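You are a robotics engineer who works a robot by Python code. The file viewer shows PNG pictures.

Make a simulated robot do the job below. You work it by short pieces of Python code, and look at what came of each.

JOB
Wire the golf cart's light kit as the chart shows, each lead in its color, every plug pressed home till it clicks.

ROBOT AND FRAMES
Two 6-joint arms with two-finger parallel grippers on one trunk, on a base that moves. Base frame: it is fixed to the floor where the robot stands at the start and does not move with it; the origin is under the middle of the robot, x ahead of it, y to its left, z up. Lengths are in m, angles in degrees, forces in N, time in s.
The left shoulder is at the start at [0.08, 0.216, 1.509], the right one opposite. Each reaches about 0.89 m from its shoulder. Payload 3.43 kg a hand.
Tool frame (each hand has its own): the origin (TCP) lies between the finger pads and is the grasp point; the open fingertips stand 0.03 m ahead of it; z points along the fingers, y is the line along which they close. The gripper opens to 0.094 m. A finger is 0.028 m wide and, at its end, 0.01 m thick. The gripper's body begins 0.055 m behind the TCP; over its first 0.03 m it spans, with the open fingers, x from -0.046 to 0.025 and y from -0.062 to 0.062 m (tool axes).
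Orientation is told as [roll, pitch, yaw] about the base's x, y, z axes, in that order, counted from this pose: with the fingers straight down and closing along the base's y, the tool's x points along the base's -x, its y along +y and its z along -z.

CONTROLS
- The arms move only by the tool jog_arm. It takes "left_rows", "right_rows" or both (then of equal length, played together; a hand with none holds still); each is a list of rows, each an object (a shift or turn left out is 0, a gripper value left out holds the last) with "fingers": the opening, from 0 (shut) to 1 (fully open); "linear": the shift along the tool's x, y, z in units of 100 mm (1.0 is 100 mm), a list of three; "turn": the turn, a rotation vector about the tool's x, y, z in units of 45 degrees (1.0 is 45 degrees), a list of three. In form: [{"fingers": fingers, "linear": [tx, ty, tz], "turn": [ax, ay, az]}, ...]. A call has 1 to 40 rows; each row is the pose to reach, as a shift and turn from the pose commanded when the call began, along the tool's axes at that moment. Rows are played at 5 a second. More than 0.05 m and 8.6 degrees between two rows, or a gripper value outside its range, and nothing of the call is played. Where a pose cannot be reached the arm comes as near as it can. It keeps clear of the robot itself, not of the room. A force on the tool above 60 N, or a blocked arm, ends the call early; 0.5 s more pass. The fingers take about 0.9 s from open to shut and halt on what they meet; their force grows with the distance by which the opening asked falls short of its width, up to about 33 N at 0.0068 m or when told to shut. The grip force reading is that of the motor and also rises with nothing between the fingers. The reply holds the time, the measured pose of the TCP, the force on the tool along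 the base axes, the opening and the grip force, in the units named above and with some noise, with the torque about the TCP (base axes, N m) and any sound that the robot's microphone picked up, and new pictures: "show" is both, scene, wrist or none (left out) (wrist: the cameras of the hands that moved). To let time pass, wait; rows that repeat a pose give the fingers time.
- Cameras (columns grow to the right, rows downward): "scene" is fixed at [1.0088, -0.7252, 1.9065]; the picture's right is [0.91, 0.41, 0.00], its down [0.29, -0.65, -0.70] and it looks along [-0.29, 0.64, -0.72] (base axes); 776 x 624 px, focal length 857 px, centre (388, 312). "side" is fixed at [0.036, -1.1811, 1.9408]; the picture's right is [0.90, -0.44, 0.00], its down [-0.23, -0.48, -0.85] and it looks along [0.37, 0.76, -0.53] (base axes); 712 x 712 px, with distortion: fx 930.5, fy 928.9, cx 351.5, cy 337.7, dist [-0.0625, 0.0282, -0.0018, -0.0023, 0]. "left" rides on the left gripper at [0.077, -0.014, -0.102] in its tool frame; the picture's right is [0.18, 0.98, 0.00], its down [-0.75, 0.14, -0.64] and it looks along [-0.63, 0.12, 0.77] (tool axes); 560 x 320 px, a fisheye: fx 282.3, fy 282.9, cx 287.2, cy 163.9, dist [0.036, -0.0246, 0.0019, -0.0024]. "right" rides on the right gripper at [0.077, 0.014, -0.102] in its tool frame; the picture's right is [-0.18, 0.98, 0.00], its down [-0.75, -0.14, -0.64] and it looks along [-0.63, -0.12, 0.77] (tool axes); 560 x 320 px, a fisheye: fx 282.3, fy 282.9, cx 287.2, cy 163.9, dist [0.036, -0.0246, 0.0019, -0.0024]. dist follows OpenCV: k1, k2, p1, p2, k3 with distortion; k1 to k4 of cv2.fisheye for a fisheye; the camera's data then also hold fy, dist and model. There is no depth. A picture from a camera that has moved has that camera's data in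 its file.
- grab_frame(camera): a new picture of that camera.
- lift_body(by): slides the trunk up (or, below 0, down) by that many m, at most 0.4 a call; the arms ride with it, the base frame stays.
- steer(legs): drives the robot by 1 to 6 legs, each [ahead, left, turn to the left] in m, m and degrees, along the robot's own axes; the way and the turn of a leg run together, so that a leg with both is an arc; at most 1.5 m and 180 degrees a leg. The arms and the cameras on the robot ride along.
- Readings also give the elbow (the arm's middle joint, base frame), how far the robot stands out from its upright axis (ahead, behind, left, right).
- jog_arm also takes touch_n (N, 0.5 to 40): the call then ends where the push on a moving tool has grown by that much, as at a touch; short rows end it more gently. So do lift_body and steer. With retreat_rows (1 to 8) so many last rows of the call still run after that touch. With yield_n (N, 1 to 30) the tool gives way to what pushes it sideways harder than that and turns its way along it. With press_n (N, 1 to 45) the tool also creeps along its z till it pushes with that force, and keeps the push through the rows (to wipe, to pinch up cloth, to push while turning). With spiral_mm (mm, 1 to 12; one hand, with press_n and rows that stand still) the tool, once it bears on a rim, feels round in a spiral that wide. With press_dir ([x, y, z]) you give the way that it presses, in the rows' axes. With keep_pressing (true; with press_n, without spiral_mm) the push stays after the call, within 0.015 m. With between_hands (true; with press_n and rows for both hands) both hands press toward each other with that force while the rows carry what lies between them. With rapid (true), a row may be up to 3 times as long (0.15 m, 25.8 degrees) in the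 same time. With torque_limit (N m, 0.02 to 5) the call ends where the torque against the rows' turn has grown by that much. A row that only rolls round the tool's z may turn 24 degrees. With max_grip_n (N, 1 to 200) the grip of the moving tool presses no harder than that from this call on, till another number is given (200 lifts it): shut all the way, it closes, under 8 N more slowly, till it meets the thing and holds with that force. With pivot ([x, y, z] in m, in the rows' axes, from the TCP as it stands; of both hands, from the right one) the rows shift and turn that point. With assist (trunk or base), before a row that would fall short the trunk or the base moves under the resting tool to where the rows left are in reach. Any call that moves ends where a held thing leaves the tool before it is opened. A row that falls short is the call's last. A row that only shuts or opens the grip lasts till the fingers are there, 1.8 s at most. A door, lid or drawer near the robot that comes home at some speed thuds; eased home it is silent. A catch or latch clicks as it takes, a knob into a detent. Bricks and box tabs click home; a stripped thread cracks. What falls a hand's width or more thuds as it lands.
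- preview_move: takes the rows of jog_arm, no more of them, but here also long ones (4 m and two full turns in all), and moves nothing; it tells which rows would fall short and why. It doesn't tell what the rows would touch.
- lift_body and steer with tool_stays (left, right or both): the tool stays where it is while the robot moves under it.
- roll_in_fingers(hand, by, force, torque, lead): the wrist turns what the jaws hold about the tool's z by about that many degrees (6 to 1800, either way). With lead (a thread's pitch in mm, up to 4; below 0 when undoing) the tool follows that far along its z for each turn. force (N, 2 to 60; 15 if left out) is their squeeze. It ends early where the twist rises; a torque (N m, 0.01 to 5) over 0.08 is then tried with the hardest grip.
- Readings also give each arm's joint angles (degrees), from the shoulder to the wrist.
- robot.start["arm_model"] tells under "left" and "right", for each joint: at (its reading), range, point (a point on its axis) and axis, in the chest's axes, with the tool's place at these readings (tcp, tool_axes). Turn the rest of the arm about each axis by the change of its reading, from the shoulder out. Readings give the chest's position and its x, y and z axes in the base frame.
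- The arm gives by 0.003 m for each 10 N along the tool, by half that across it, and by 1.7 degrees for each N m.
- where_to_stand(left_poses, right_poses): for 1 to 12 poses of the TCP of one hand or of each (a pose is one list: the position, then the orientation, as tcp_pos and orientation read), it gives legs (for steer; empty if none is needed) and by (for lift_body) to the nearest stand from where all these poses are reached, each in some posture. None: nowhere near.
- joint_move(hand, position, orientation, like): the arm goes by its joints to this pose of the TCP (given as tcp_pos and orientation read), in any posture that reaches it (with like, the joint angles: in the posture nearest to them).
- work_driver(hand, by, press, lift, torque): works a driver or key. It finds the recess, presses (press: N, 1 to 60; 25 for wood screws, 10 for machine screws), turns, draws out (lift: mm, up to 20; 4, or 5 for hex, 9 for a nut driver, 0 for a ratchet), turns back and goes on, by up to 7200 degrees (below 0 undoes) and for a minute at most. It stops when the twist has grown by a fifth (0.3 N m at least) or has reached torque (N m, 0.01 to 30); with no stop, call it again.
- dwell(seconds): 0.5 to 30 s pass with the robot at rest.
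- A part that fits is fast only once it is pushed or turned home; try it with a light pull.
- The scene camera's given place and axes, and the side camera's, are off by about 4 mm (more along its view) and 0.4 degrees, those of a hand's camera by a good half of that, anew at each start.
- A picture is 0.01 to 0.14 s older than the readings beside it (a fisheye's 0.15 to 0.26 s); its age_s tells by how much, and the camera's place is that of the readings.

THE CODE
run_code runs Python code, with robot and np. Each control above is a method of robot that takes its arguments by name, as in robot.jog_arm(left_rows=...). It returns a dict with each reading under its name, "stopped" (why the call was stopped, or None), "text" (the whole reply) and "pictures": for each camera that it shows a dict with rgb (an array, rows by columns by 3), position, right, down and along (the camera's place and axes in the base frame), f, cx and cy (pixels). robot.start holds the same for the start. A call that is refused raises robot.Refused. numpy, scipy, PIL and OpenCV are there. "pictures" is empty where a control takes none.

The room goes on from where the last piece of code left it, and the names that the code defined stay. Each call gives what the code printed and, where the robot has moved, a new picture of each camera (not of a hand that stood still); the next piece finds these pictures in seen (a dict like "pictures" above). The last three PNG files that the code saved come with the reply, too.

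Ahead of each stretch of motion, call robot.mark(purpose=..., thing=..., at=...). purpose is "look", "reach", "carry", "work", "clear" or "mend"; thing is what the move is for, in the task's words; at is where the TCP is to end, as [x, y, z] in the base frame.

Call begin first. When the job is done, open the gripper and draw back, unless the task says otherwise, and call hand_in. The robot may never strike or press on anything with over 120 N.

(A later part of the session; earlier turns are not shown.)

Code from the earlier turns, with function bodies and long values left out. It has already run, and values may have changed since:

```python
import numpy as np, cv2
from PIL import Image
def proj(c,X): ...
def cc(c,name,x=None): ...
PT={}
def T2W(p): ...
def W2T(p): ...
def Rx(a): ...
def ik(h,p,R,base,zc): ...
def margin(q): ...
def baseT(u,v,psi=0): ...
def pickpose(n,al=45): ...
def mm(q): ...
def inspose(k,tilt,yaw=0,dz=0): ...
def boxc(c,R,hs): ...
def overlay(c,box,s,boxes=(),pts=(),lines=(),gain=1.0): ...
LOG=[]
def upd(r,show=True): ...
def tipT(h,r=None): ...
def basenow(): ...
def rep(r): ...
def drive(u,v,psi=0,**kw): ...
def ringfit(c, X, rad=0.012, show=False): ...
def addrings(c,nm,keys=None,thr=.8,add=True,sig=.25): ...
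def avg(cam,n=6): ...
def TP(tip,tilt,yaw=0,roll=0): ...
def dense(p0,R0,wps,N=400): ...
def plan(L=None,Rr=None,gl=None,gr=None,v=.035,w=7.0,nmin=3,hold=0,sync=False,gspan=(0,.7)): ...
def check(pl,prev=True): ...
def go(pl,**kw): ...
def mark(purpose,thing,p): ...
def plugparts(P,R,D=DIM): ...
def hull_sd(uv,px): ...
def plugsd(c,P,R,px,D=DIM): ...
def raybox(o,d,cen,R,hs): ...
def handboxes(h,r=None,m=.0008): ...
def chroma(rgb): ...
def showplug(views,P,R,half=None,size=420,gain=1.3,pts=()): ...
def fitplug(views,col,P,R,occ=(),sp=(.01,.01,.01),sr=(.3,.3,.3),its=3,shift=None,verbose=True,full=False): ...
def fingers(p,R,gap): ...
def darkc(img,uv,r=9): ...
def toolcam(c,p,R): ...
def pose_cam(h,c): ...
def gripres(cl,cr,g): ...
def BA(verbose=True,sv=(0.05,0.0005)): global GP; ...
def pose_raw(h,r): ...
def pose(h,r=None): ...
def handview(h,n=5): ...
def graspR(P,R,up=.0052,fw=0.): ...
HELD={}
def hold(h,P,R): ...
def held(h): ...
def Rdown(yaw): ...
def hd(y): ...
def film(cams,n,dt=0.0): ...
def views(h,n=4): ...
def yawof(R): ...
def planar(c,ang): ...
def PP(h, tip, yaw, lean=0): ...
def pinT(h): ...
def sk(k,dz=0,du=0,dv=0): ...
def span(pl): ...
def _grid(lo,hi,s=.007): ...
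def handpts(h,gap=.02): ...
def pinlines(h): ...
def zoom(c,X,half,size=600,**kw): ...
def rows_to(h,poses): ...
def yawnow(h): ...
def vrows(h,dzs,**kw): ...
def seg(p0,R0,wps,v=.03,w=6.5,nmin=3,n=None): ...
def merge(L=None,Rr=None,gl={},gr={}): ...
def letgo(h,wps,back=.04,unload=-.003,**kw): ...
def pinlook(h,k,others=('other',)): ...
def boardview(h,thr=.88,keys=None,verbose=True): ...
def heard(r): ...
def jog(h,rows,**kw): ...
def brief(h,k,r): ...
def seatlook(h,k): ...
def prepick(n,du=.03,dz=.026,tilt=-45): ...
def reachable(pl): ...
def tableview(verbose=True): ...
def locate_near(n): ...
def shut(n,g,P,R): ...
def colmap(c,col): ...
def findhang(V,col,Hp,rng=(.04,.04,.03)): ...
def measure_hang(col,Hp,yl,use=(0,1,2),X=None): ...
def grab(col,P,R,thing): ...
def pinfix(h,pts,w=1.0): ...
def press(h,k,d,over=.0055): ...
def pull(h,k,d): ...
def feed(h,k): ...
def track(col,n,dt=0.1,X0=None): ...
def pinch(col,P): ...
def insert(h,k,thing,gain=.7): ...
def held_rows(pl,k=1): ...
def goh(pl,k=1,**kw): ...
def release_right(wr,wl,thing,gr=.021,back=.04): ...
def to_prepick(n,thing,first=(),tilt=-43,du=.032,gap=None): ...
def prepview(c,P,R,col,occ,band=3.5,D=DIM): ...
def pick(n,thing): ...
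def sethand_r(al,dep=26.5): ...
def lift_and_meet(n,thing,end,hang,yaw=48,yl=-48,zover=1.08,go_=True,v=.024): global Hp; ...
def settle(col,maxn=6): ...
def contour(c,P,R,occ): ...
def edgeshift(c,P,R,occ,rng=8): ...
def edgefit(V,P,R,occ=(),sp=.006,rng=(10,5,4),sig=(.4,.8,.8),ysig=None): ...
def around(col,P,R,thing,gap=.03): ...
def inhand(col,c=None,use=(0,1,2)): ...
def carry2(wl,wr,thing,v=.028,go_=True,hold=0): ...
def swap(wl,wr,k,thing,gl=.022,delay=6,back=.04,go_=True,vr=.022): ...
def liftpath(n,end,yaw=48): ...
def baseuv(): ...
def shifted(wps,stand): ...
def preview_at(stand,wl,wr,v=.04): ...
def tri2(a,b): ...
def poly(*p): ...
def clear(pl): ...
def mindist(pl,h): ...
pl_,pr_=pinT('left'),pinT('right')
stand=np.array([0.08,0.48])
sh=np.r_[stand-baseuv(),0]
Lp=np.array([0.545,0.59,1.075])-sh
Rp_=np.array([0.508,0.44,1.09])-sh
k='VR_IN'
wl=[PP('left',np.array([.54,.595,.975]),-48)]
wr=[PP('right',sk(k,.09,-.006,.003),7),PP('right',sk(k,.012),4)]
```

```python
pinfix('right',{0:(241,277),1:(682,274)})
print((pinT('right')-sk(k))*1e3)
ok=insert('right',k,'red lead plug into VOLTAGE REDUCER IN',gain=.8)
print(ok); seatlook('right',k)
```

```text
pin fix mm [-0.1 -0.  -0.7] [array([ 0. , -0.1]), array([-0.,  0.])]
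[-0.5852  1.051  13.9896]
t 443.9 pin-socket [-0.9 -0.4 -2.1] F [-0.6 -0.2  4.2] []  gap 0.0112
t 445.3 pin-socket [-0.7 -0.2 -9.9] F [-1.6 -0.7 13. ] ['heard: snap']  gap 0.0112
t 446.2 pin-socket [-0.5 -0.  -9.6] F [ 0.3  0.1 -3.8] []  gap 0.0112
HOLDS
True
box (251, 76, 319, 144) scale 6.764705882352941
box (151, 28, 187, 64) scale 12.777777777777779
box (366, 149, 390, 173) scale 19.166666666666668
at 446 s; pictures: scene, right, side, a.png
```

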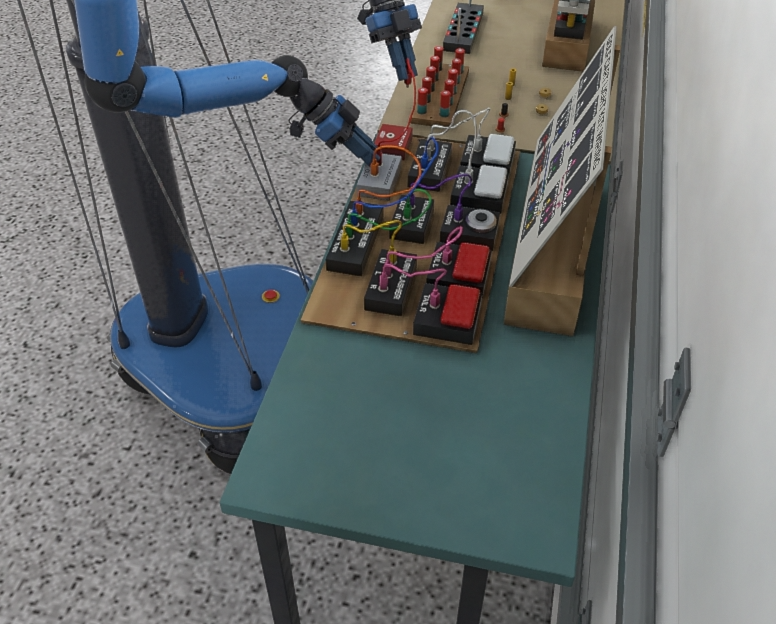

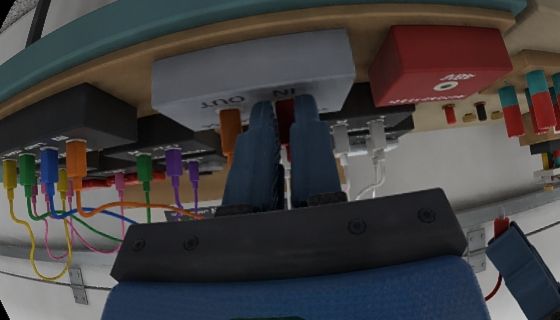

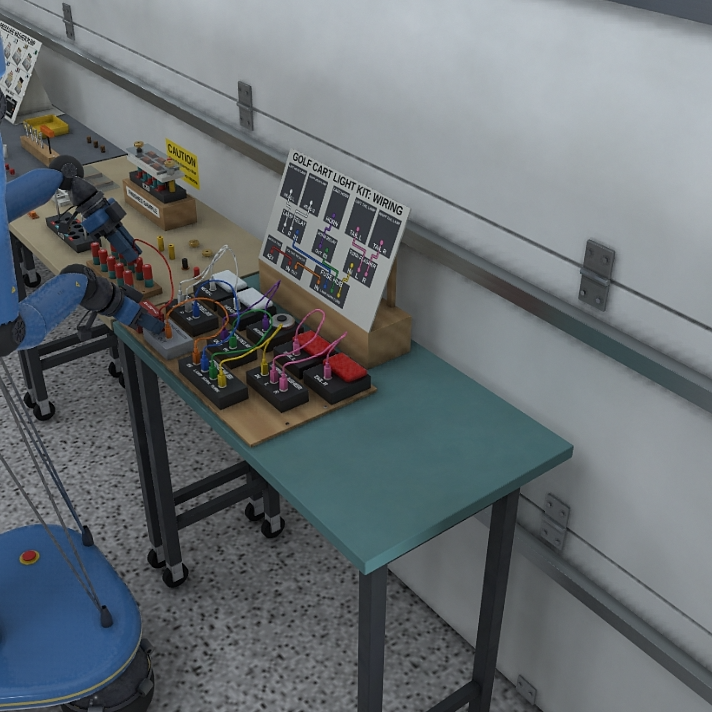

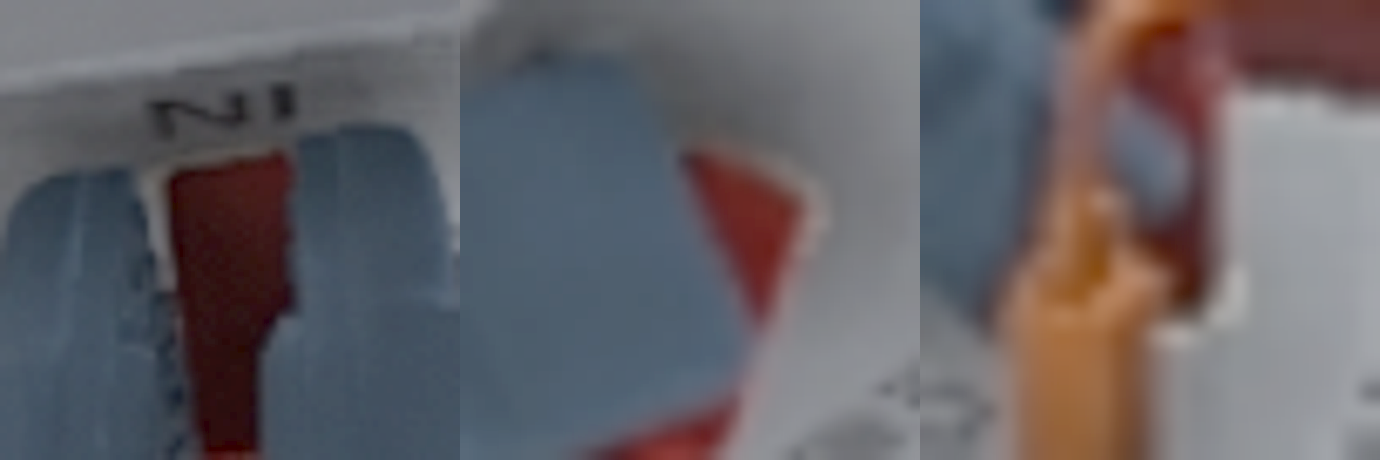

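```python
k='BAT'; HELD['right']=None
handview('left',2); boardview('left',verbose=False)
wr=[TP([.460,.425,.968],45,16),TP([.466,.392,1.006],45,34)]
wl=[PP('left',sk(k,.05,.003,.008),-28),PP('left',sk(k,.013),-22)]
Rs=letgo('right',wr,unload=-.002,back=.04,v=.03); Ls=[pose('left')]*5+seg(*pose('left'),wl,v=.022)
pl=merge(Ls,Rs,gr={0:.021}); check(pl,False); clear(pl)
if reachable(pl):
    mark('carry','red lead plug to BATTERY FEED 48V',wl[-1][0]); goh(pl); pinlook('left',k)
```

```text
left rows 12 margins [32, 32, 32, 32, 32, 31, 30, 30, 32, 35, 38, 39] end [-22. -17.   0. 107.  -0. -55.   0.]
right rows 12 margins [50, 50, 50, 48, 44, 38, 33, 29, 25, 22, 21, 21] end [-14. -30.   0. 126.  18. -54. -26.]
hand-hand mm [106, 106, 106, 108, 116, 112, 103, 97, 97, 90, 89, 92]
left to table/board mm [87, 87, 87, 87, 87, 85, 79, 69, 55, 38, 20, 13]
right to table/board mm [0, 0, 0, 5, 21, 55, 109, 123, 136, 143, 124, 121]
left to loops mm [106, 106, 106, 106, 106, 104, 98, 92, 86, 82, 81, 80]
right to loops mm [9, 9, 9, 10, 16, 30, 43, 49, 53, 57, 60, 61]
t 449.2 stopped: None ["left joints allow a turn about the tool's z of: [170.0, -170.0]", "right joints allow a turn about the tool's z of: [190.0, -140.0]"] base [0.0839 0.4761] -0.4 zc 1.5078
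  l tip [0.5167 0.5459 0.9235] ori [ -0.1 -35.5 -22.3] F [ 0.1 -0.7  0.4] gap 0.0115 32.9 q [-22 -17   0 108   0 -55   0]
  r tip [0.4638 0.3928 1.0061] ori [ -0.3 -45.3  34.4] F [ 0.1 -0.2  0.6] gap 0.0211 0.0 q [-14 -31   0 126  18 -53 -26]
left rings ['BAT'] corr deg [ 0.   -0.02 -0.01] mm [0.1 0.4 0. ] res [0. 0.]
right rings ['BAT'] corr deg [0.08 0.11 0.03] mm [ 1.3 -0.8  0.4] res [-0.1  0.1]
pin - socket [-2.2 -0.  13.4]
at 449 s; pictures: scene, right, left, side, a.png
```

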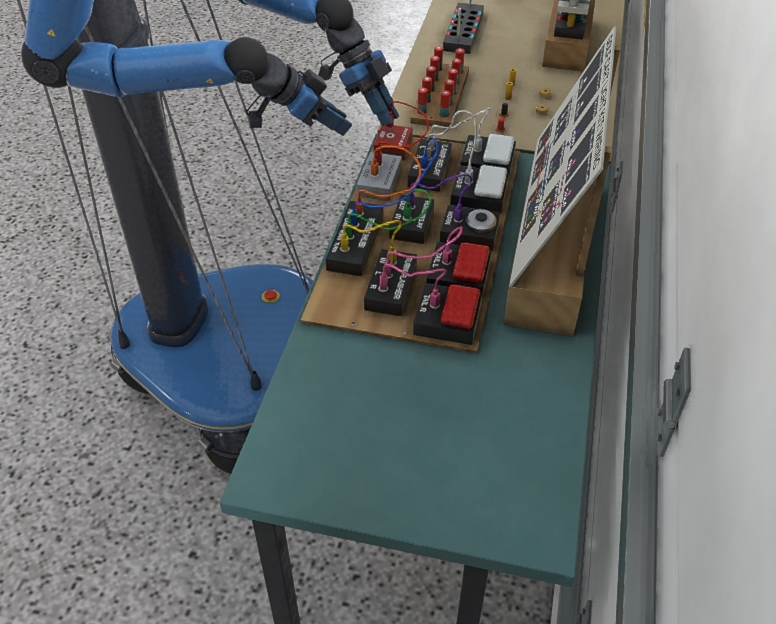

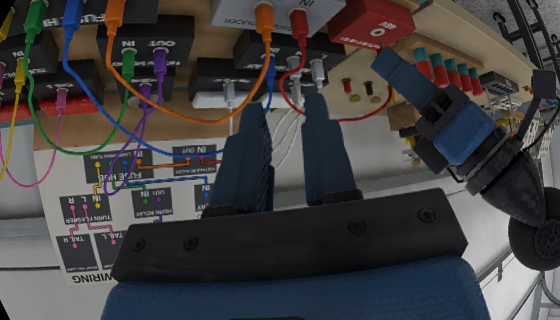

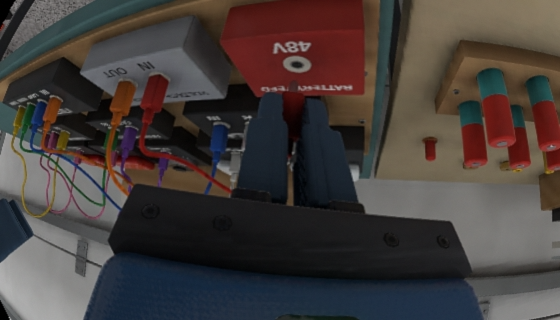

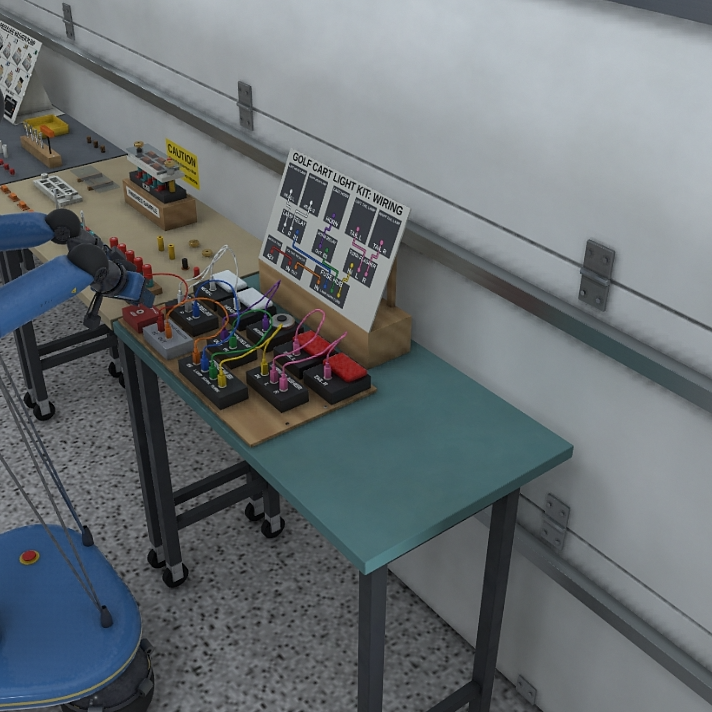

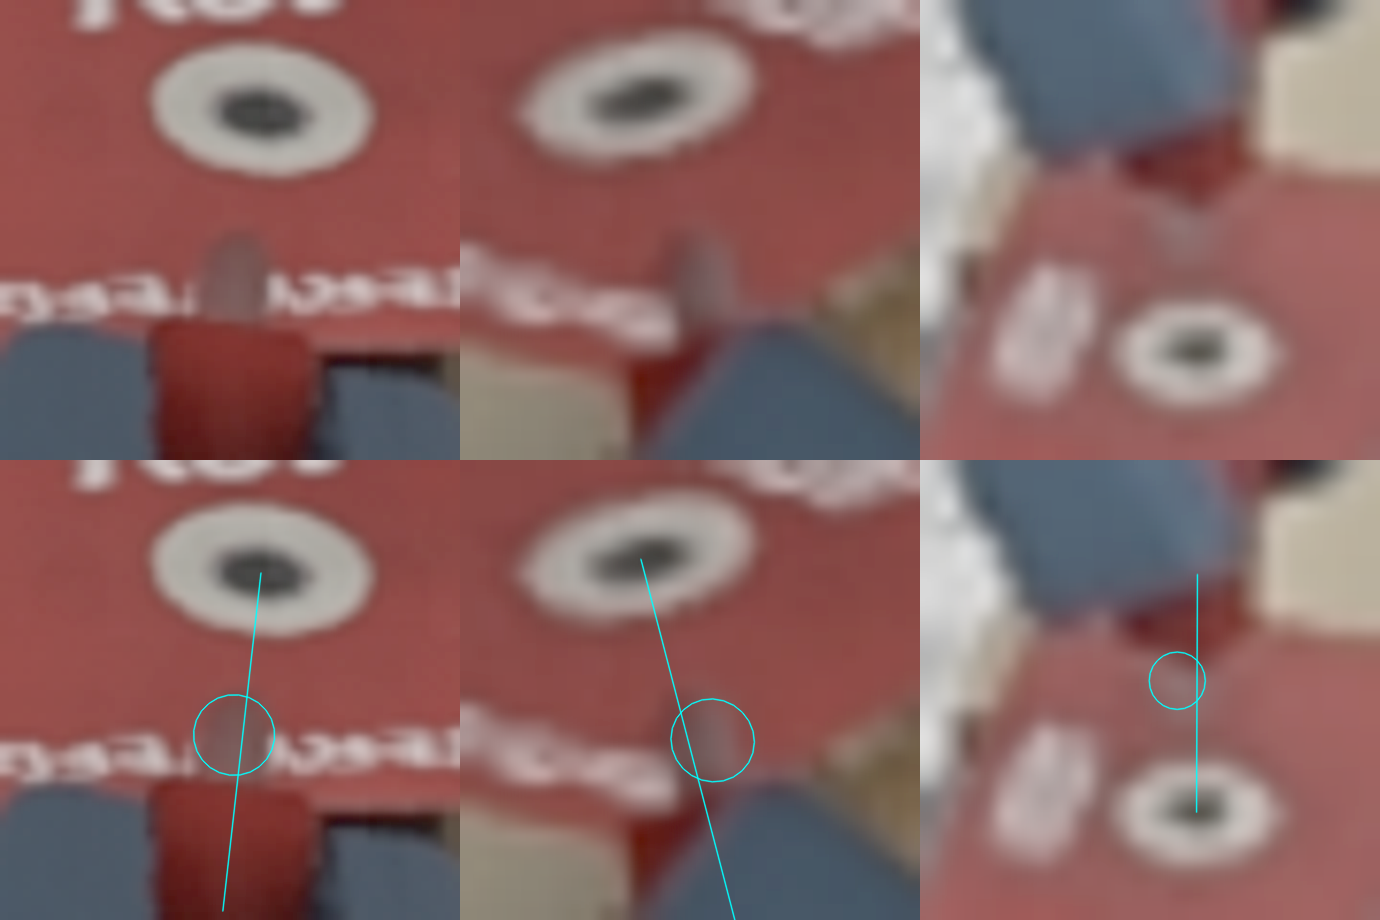

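```python
pinfix('left',{0:(235,271),1:(701,268),2:(1185,232)})
print((pinT('left')-sk(k))*1e3)
ok=insert('left',k,'red lead plug into BATTERY FEED 48V',gain=.8)
print(ok); seatlook('left',k)
```

```text
pin fix mm [-0.   0.2  1.4] [array([ 0.1, -0.4]), array([-0.1,  0.2]), array([-0., -0.])]
[-1.2967 -0.2093 12.2369]
t 450.7 pin-socket [ 0.   0.3 -2.7] F [-2.5 -0.4  3.2] []  gap 0.0115
t 452.4 pin-socket [ 0.3 -0.4 -9.7] F [-3.4  3.8 13.4] ['heard: snap']  gap 0.0115
t 453.3 pin-socket [  0.4   0.6 -10.6] F [-0.   0.8 -7.3] []  gap 0.0115
HOLDS
True
box (253, 68, 325, 140) scale 6.388888888888889
box (361, 19, 395, 53) scale 13.529411764705882
box (377, 120, 401, 144) scale 19.166666666666668
at 453 s; pictures: scene, left, side, a.png
```

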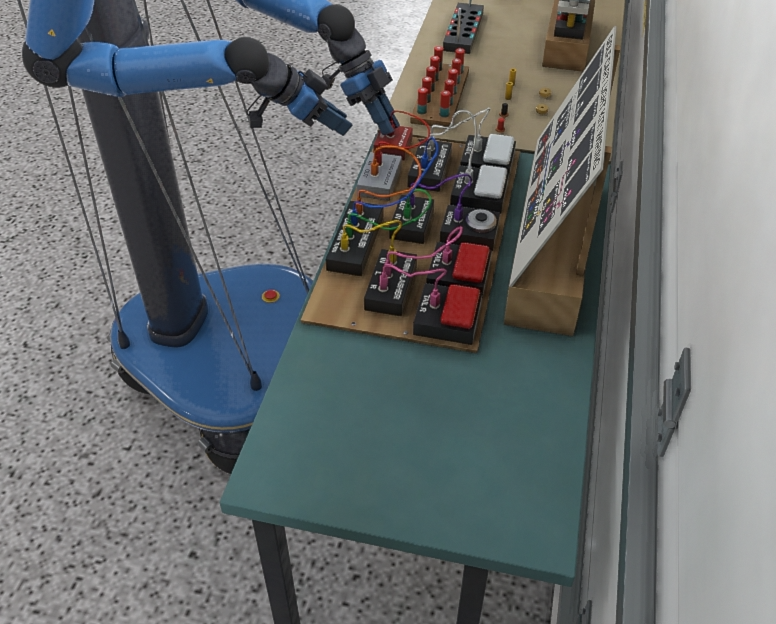

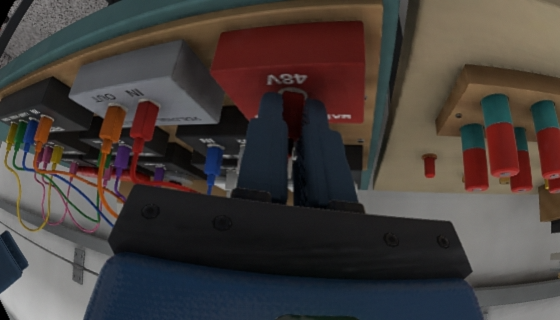

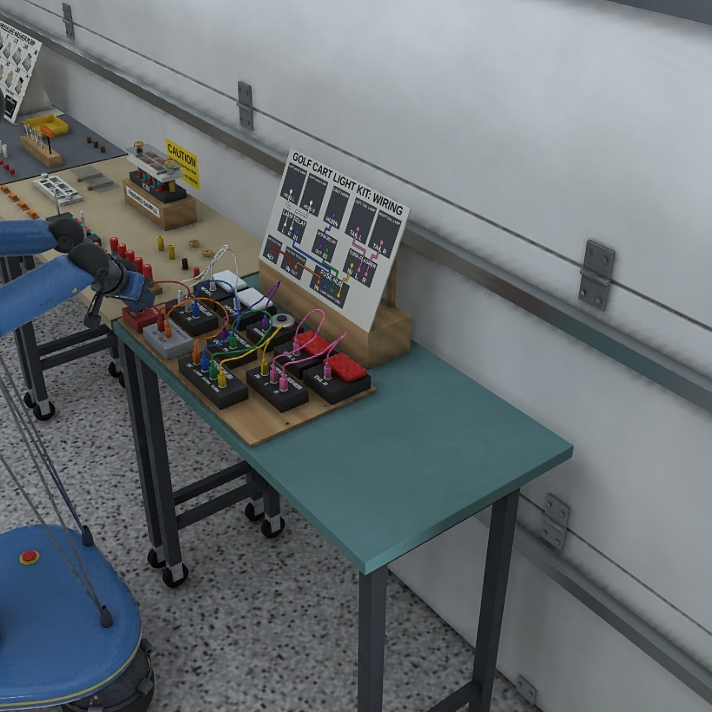

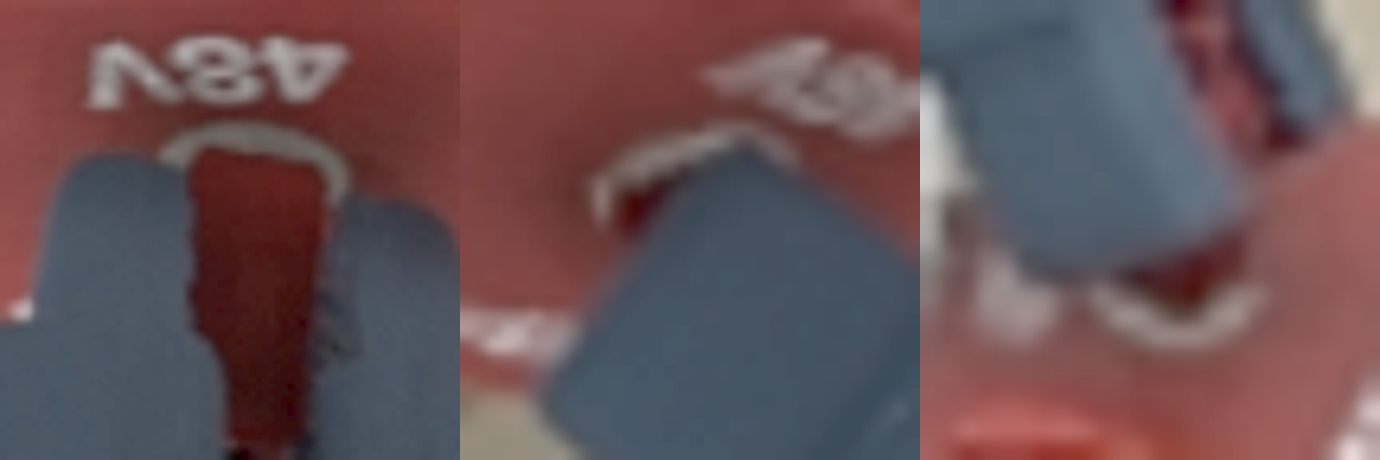

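```python
HELD['left']=None
wl=[TP([.455,.572,.98],38,-22),TP([.405,.60,1.02],42,-22)]
wr=[TP([.43,.34,1.012],45,18),TP([.40,.285,1.02],45,2)]
Ls=letgo('left',wl,unload=-.003,back=.04,v=.03); Rs=[pose('right')]*2+seg(*pose('right'),wr,n=len(Ls)-2)
pl=merge(Ls,Rs,gl={0:.028,5:.094},gr={4:.094}); check(pl,False); clear(pl)
if reachable(pl):
    mark('clear','red lead plug in BATTERY FEED 48V',wl[-1][0]); goh(pl,1)
else: print(robot.preview_move(**pl[0])['text'])
```

```text
left rows 12 margins [44, 44, 44, 43, 38, 32, 28, 23, 19, 15, 12, 11] end [-18. -43.   0. 135.   3. -50.  -4.]
right rows 12 margins [20, 20, 20, 19, 17, 16, 15, 14, 13, 12, 12, 12] end [-16. -47.   0. 135. -13. -44.  19.]
hand-hand mm [97, 97, 101, 111, 125, 142, 156, 167, 180, 198, 216, 223]
left to table/board mm [1, 1, 1, 7, 25, 44, 70, 129, 379, 403, 423, 430]
right to table/board mm [123, 123, 128, 167, 384, 394, 403, 413, 422, 432, 439, 442]
left to loops mm [78, 78, 78, 83, 96, 113, 131, 150, 168, 188, 207, 214]
right to loops mm [63, 63, 67, 78, 91, 103, 109, 114, 121, 130, 136, 138]
t 456.4 stopped: None ["left joints allow a turn about the tool's z of: [170.0, -170.0]", "right joints allow a turn about the tool's z of: [150.0, -190.0]"] base [0.084 0.476] -0.4 zc 1.5097
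  l tip [0.4039 0.6007 1.0212] ori [ -0.1 -42.4 -22. ] F [-0.7  1.   0.6] gap 0.0934 0.1 q [-20 -43   0 136   2 -50  -3]
  r tip [0.4002 0.2858 1.0191] ori [  0.1 -45.1   1.7] F [ 0.1 -0.2  0.2] gap 0.0937 0.0 q [-16 -48   0 135 -14 -44  20]
at 456 s; pictures: scene, right, left, side
```

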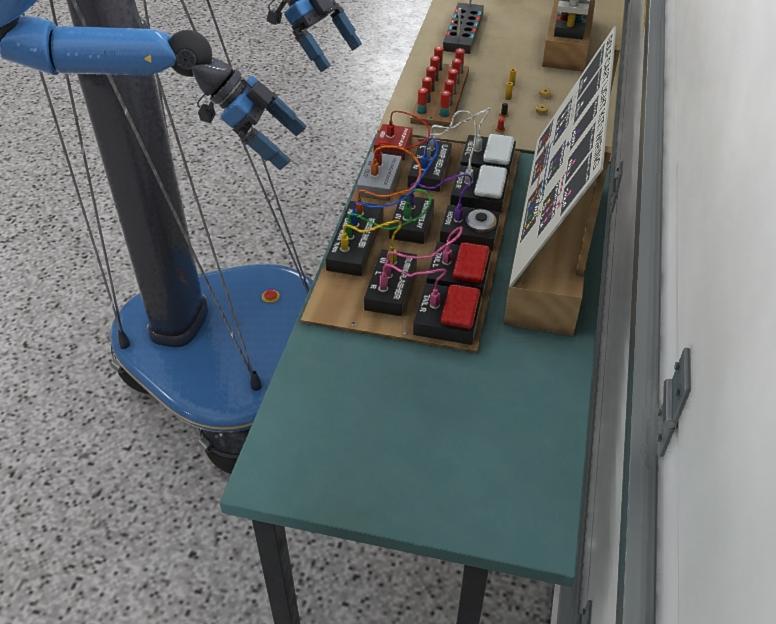

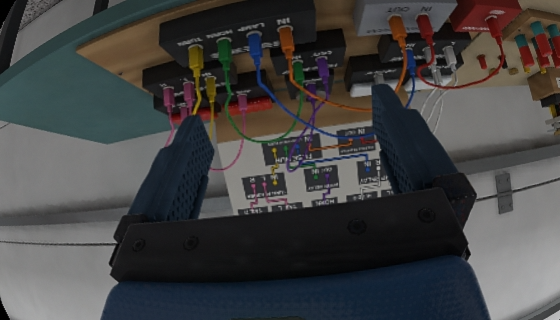

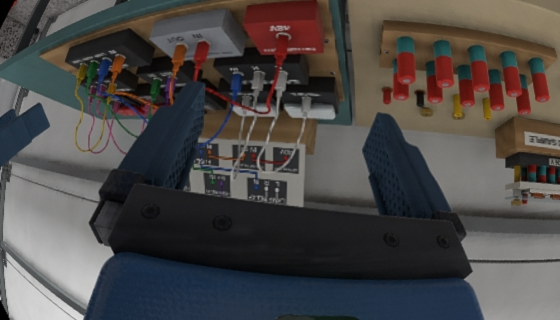

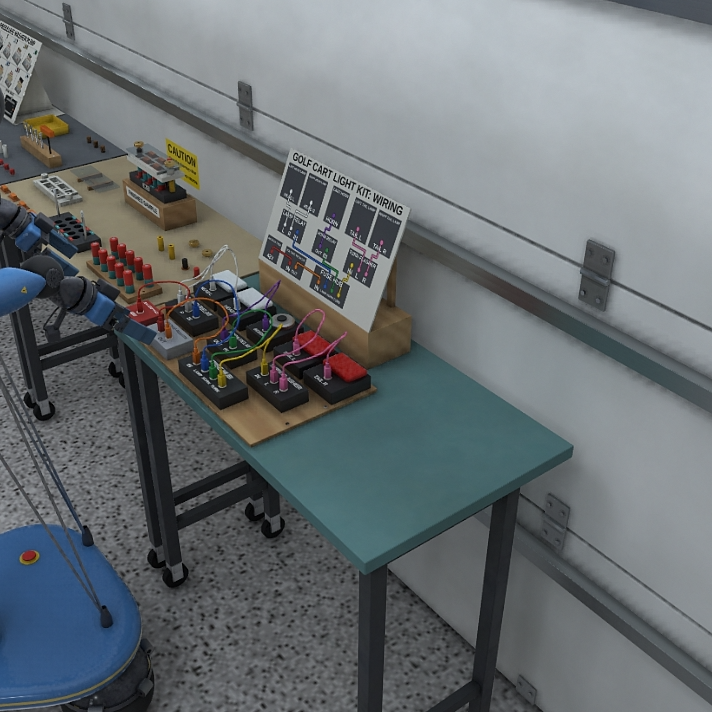

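```python
A=cc(avg('scene',8),'scene'); B=cc(avg('side',8),'side'); Lc=handview('left',6); Rc=handview('right',6)
ia=overlay(B,(250,140,420,340),4,gain=1.1); ib=overlay(B,(110,230,390,430),4,gain=1.35)
Image.fromarray(np.hstack([ia,ib])).save('a.png')
order=['BAT','VR_IN','VR_OUT','FH_IN','FH_LAMP','FH_HORN','FH_TURN','LR_L','LR_R','LR_IN','HR_OUT','HR_IN','TF_IN','TF_L','TF_R','HEADL','HEADR','HORN','TAILL','TAILR']
tiles=[]
for q in order:
    col=[]
    for c in(B, Lc if W2T(PT[q])[1]>.42 else Rc):
        X=PT[q]+[0,0,.014]; hh=int(max(14,c['f']*.03/np.linalg.norm(X-c['position']))); u=proj(c,X)[0]; box=(int(u[0])-hh,int(u[1])-hh,int(u[0])+hh,int(u[1])+hh)
        try: t=cv2.resize(overlay(c,box,160/(2*hh),gain=1.5,pts=[PT[q],PT[q]+[0,0,.024]]),(160,160))
        except Exception: t=np.zeros((160,160,3),np.uint8)
        if c is not B: t=np.ascontiguousarray(t[::-1,::-1])
        col.append(t)
    t=np.vstack(col).copy(); cv2.putText(t,q,(3,14),cv2.FONT_HERSHEY_SIMPLEX,.5,(255,255,0),1); tiles.append(t)
Image.fromarray(np.vstack([np.hstack(tiles[:10]),np.hstack(tiles[10:])])).save('b.png')
s0=robot.start['pictures']
Image.fromarray(np.vstack([np.hstack([s0['scene']['rgb'],A['rgb'].astype(np.uint8)]),np.pad(np.hstack([s0['side']['rgb'],B['rgb'].astype(np.uint8)]),((0,0),(0,128),(0,0)))])).save('c.png')
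from collections import Counter
print(Counter(str(heard(r)) for r in LOG))
print('max force',max(np.linalg.norm(r[h+'_force']) for r in LOG for h in('left','right') if h+'_force' in r))
print([ (r['time_s'],r['stopped'][:70]) for r in LOG if r.get('stopped')])
```

```text
Counter({'[]': 170, "['heard: snap']": 20})
max force 19.190101615155662
[(28.5, 'stopped in row 9 (left hand): the force on the tool changed by as much'), (72.9, 'stopped in row 6 (right hand): the force on the tool changed by as muc'), (117.3, 'stopped in row 5 (left hand): the force on the tool changed by as much'), (126.5, 'stopped in row 5 (right hand): the force on the tool changed by as muc'), (305.3, 'stopped in row 3 (left hand): the force on the tool changed by as much')]
at 456 s; pictures: a.png, b.png, c.png
```

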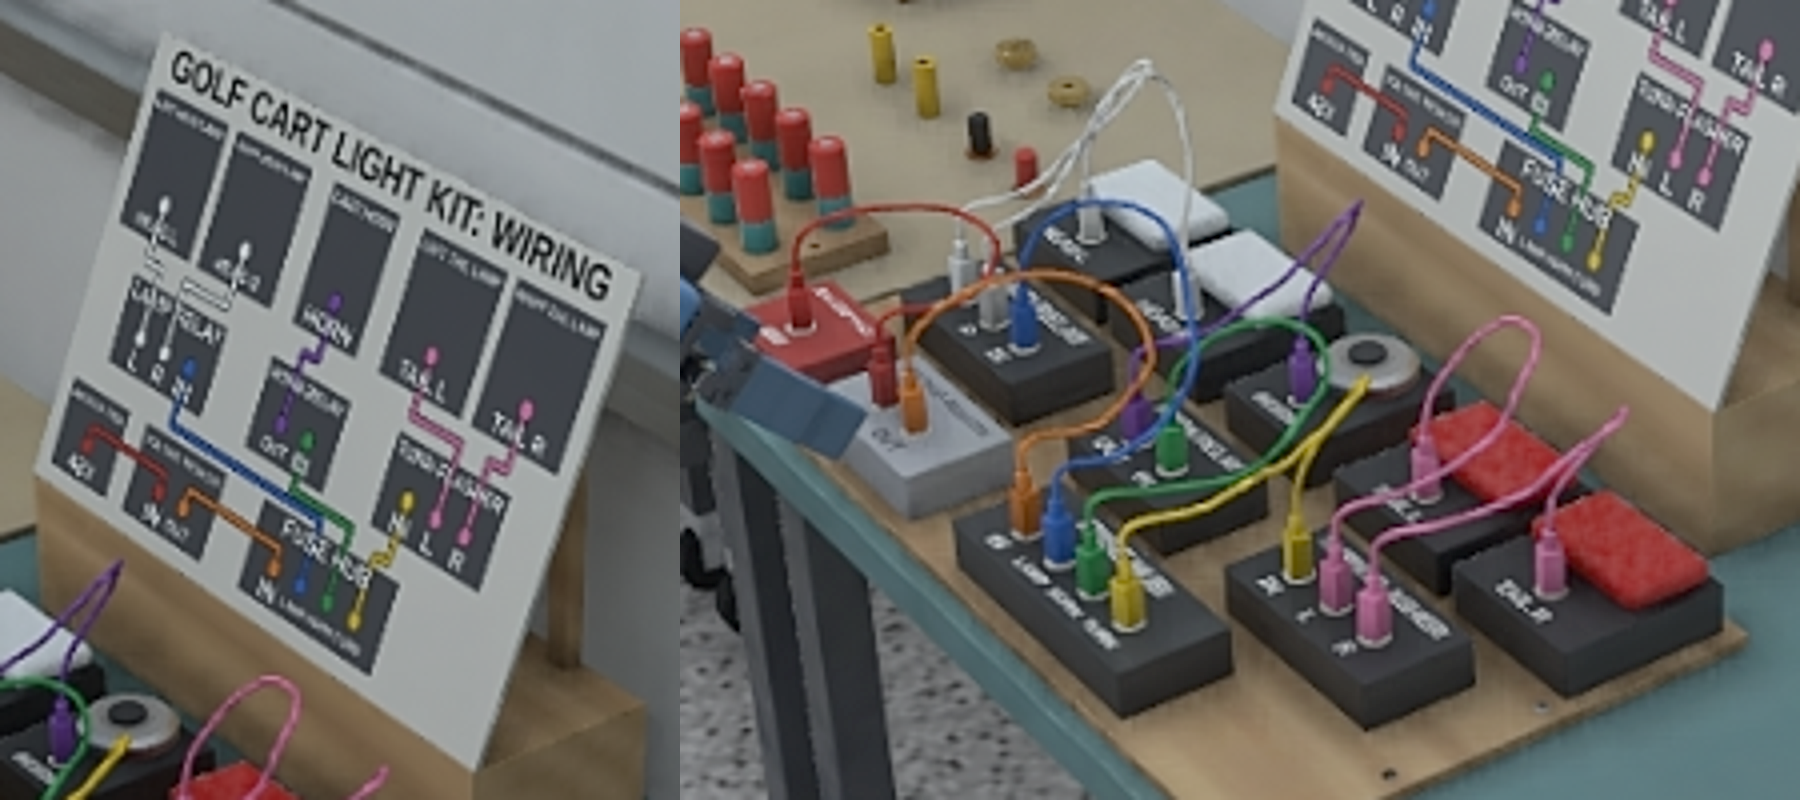

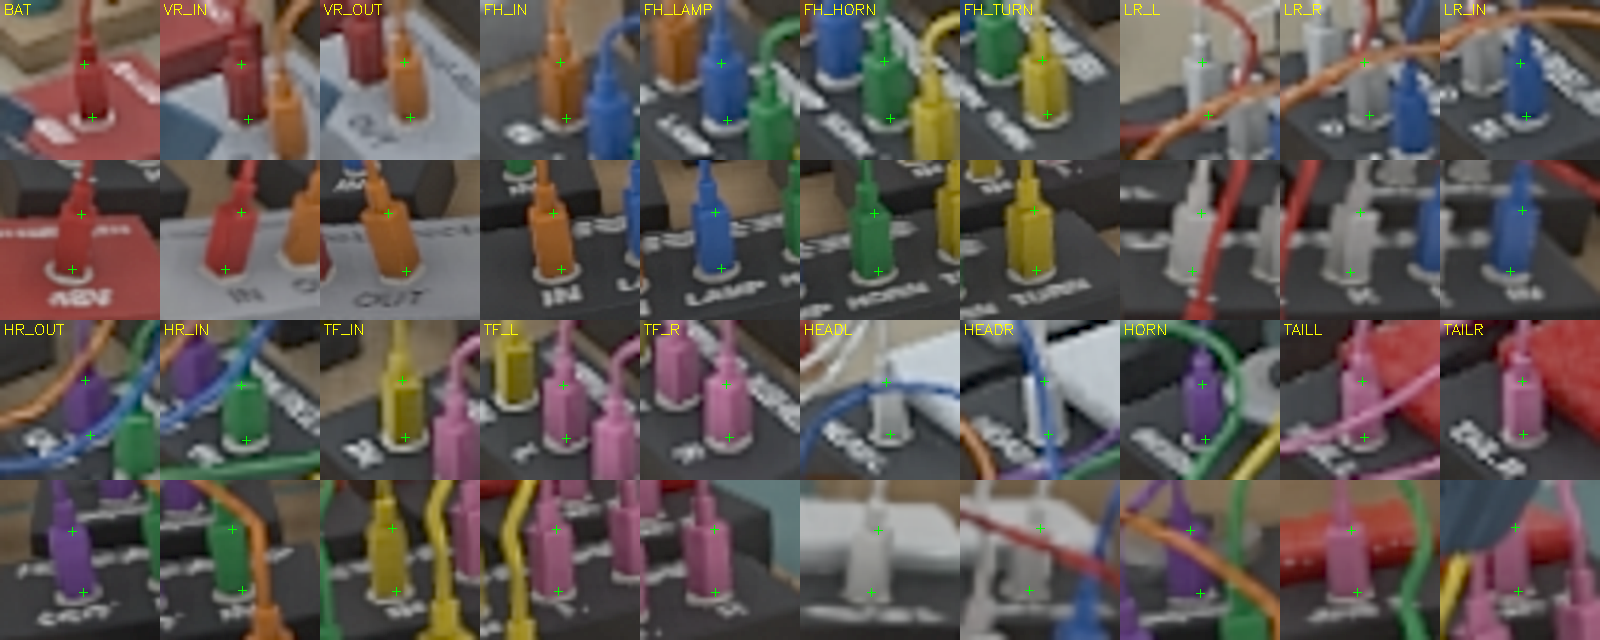

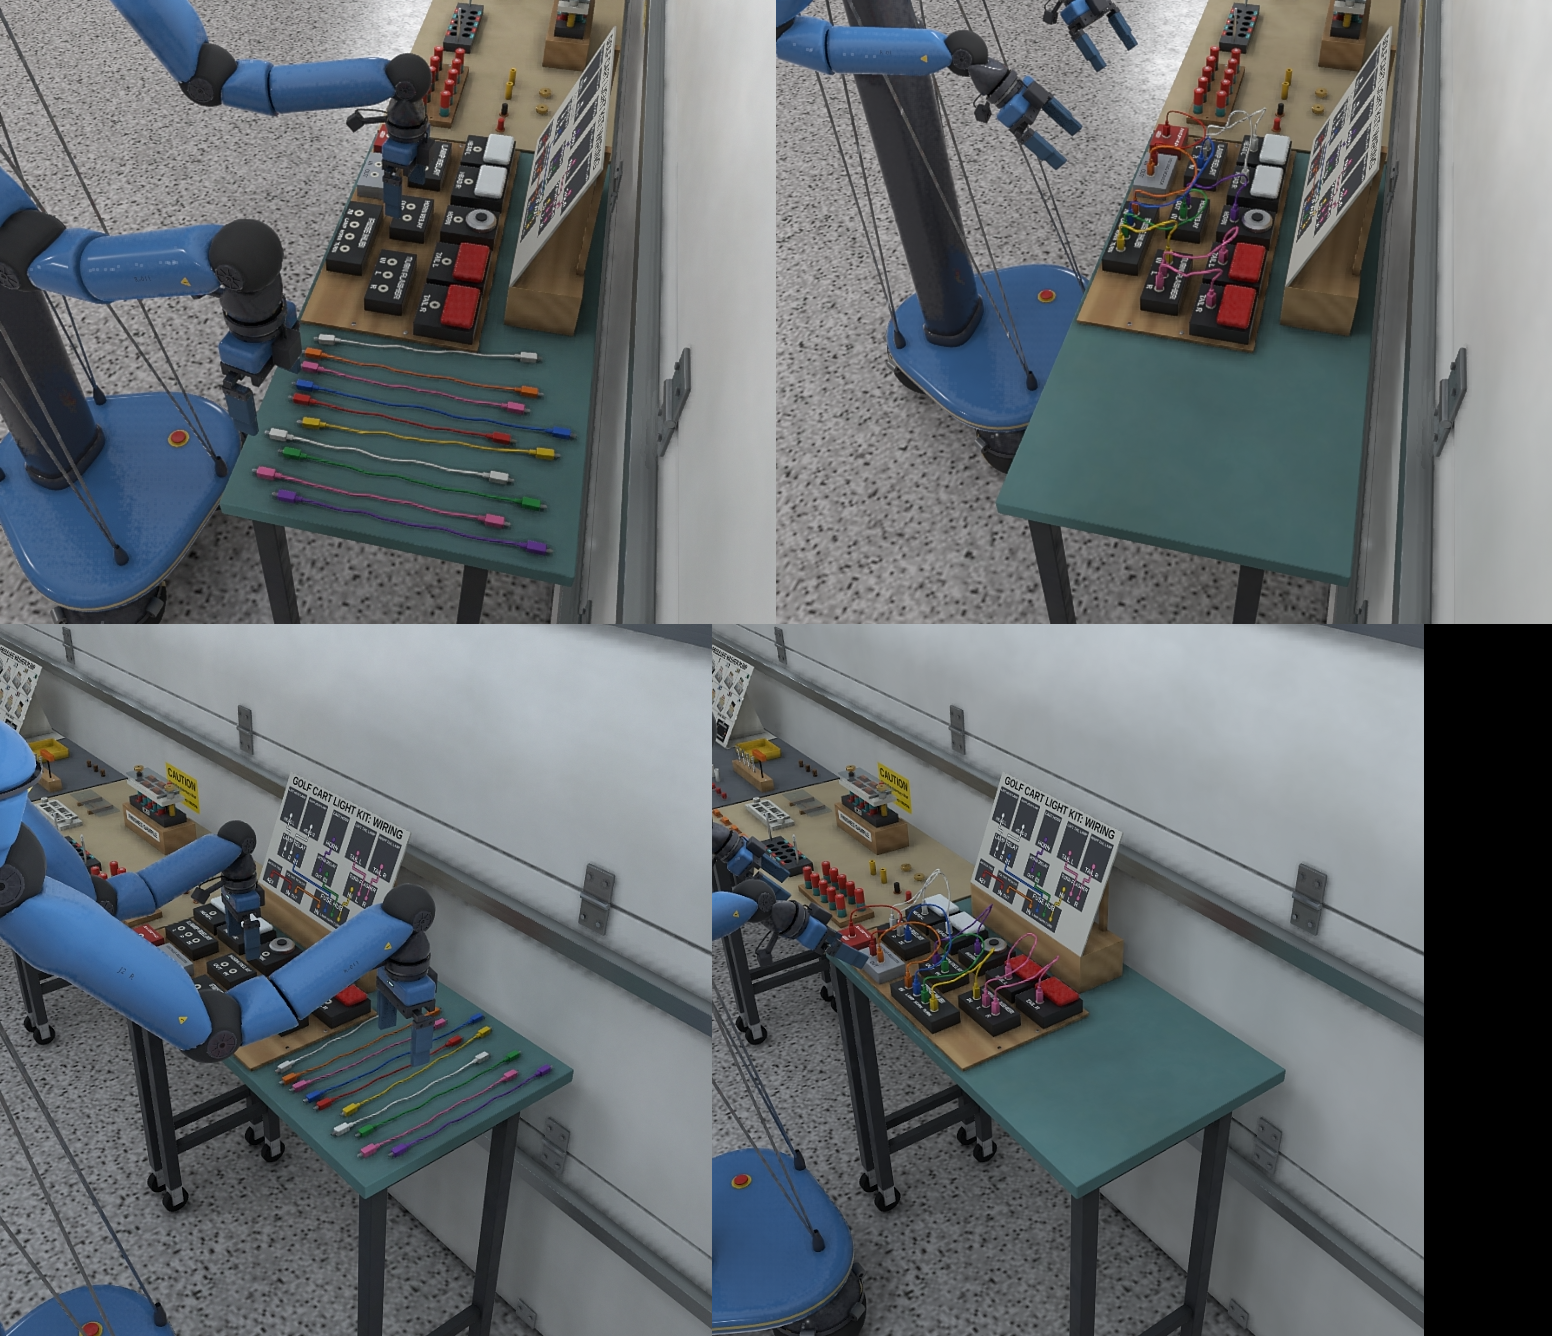

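Request:
hand_in()

```text
Handed in.
```

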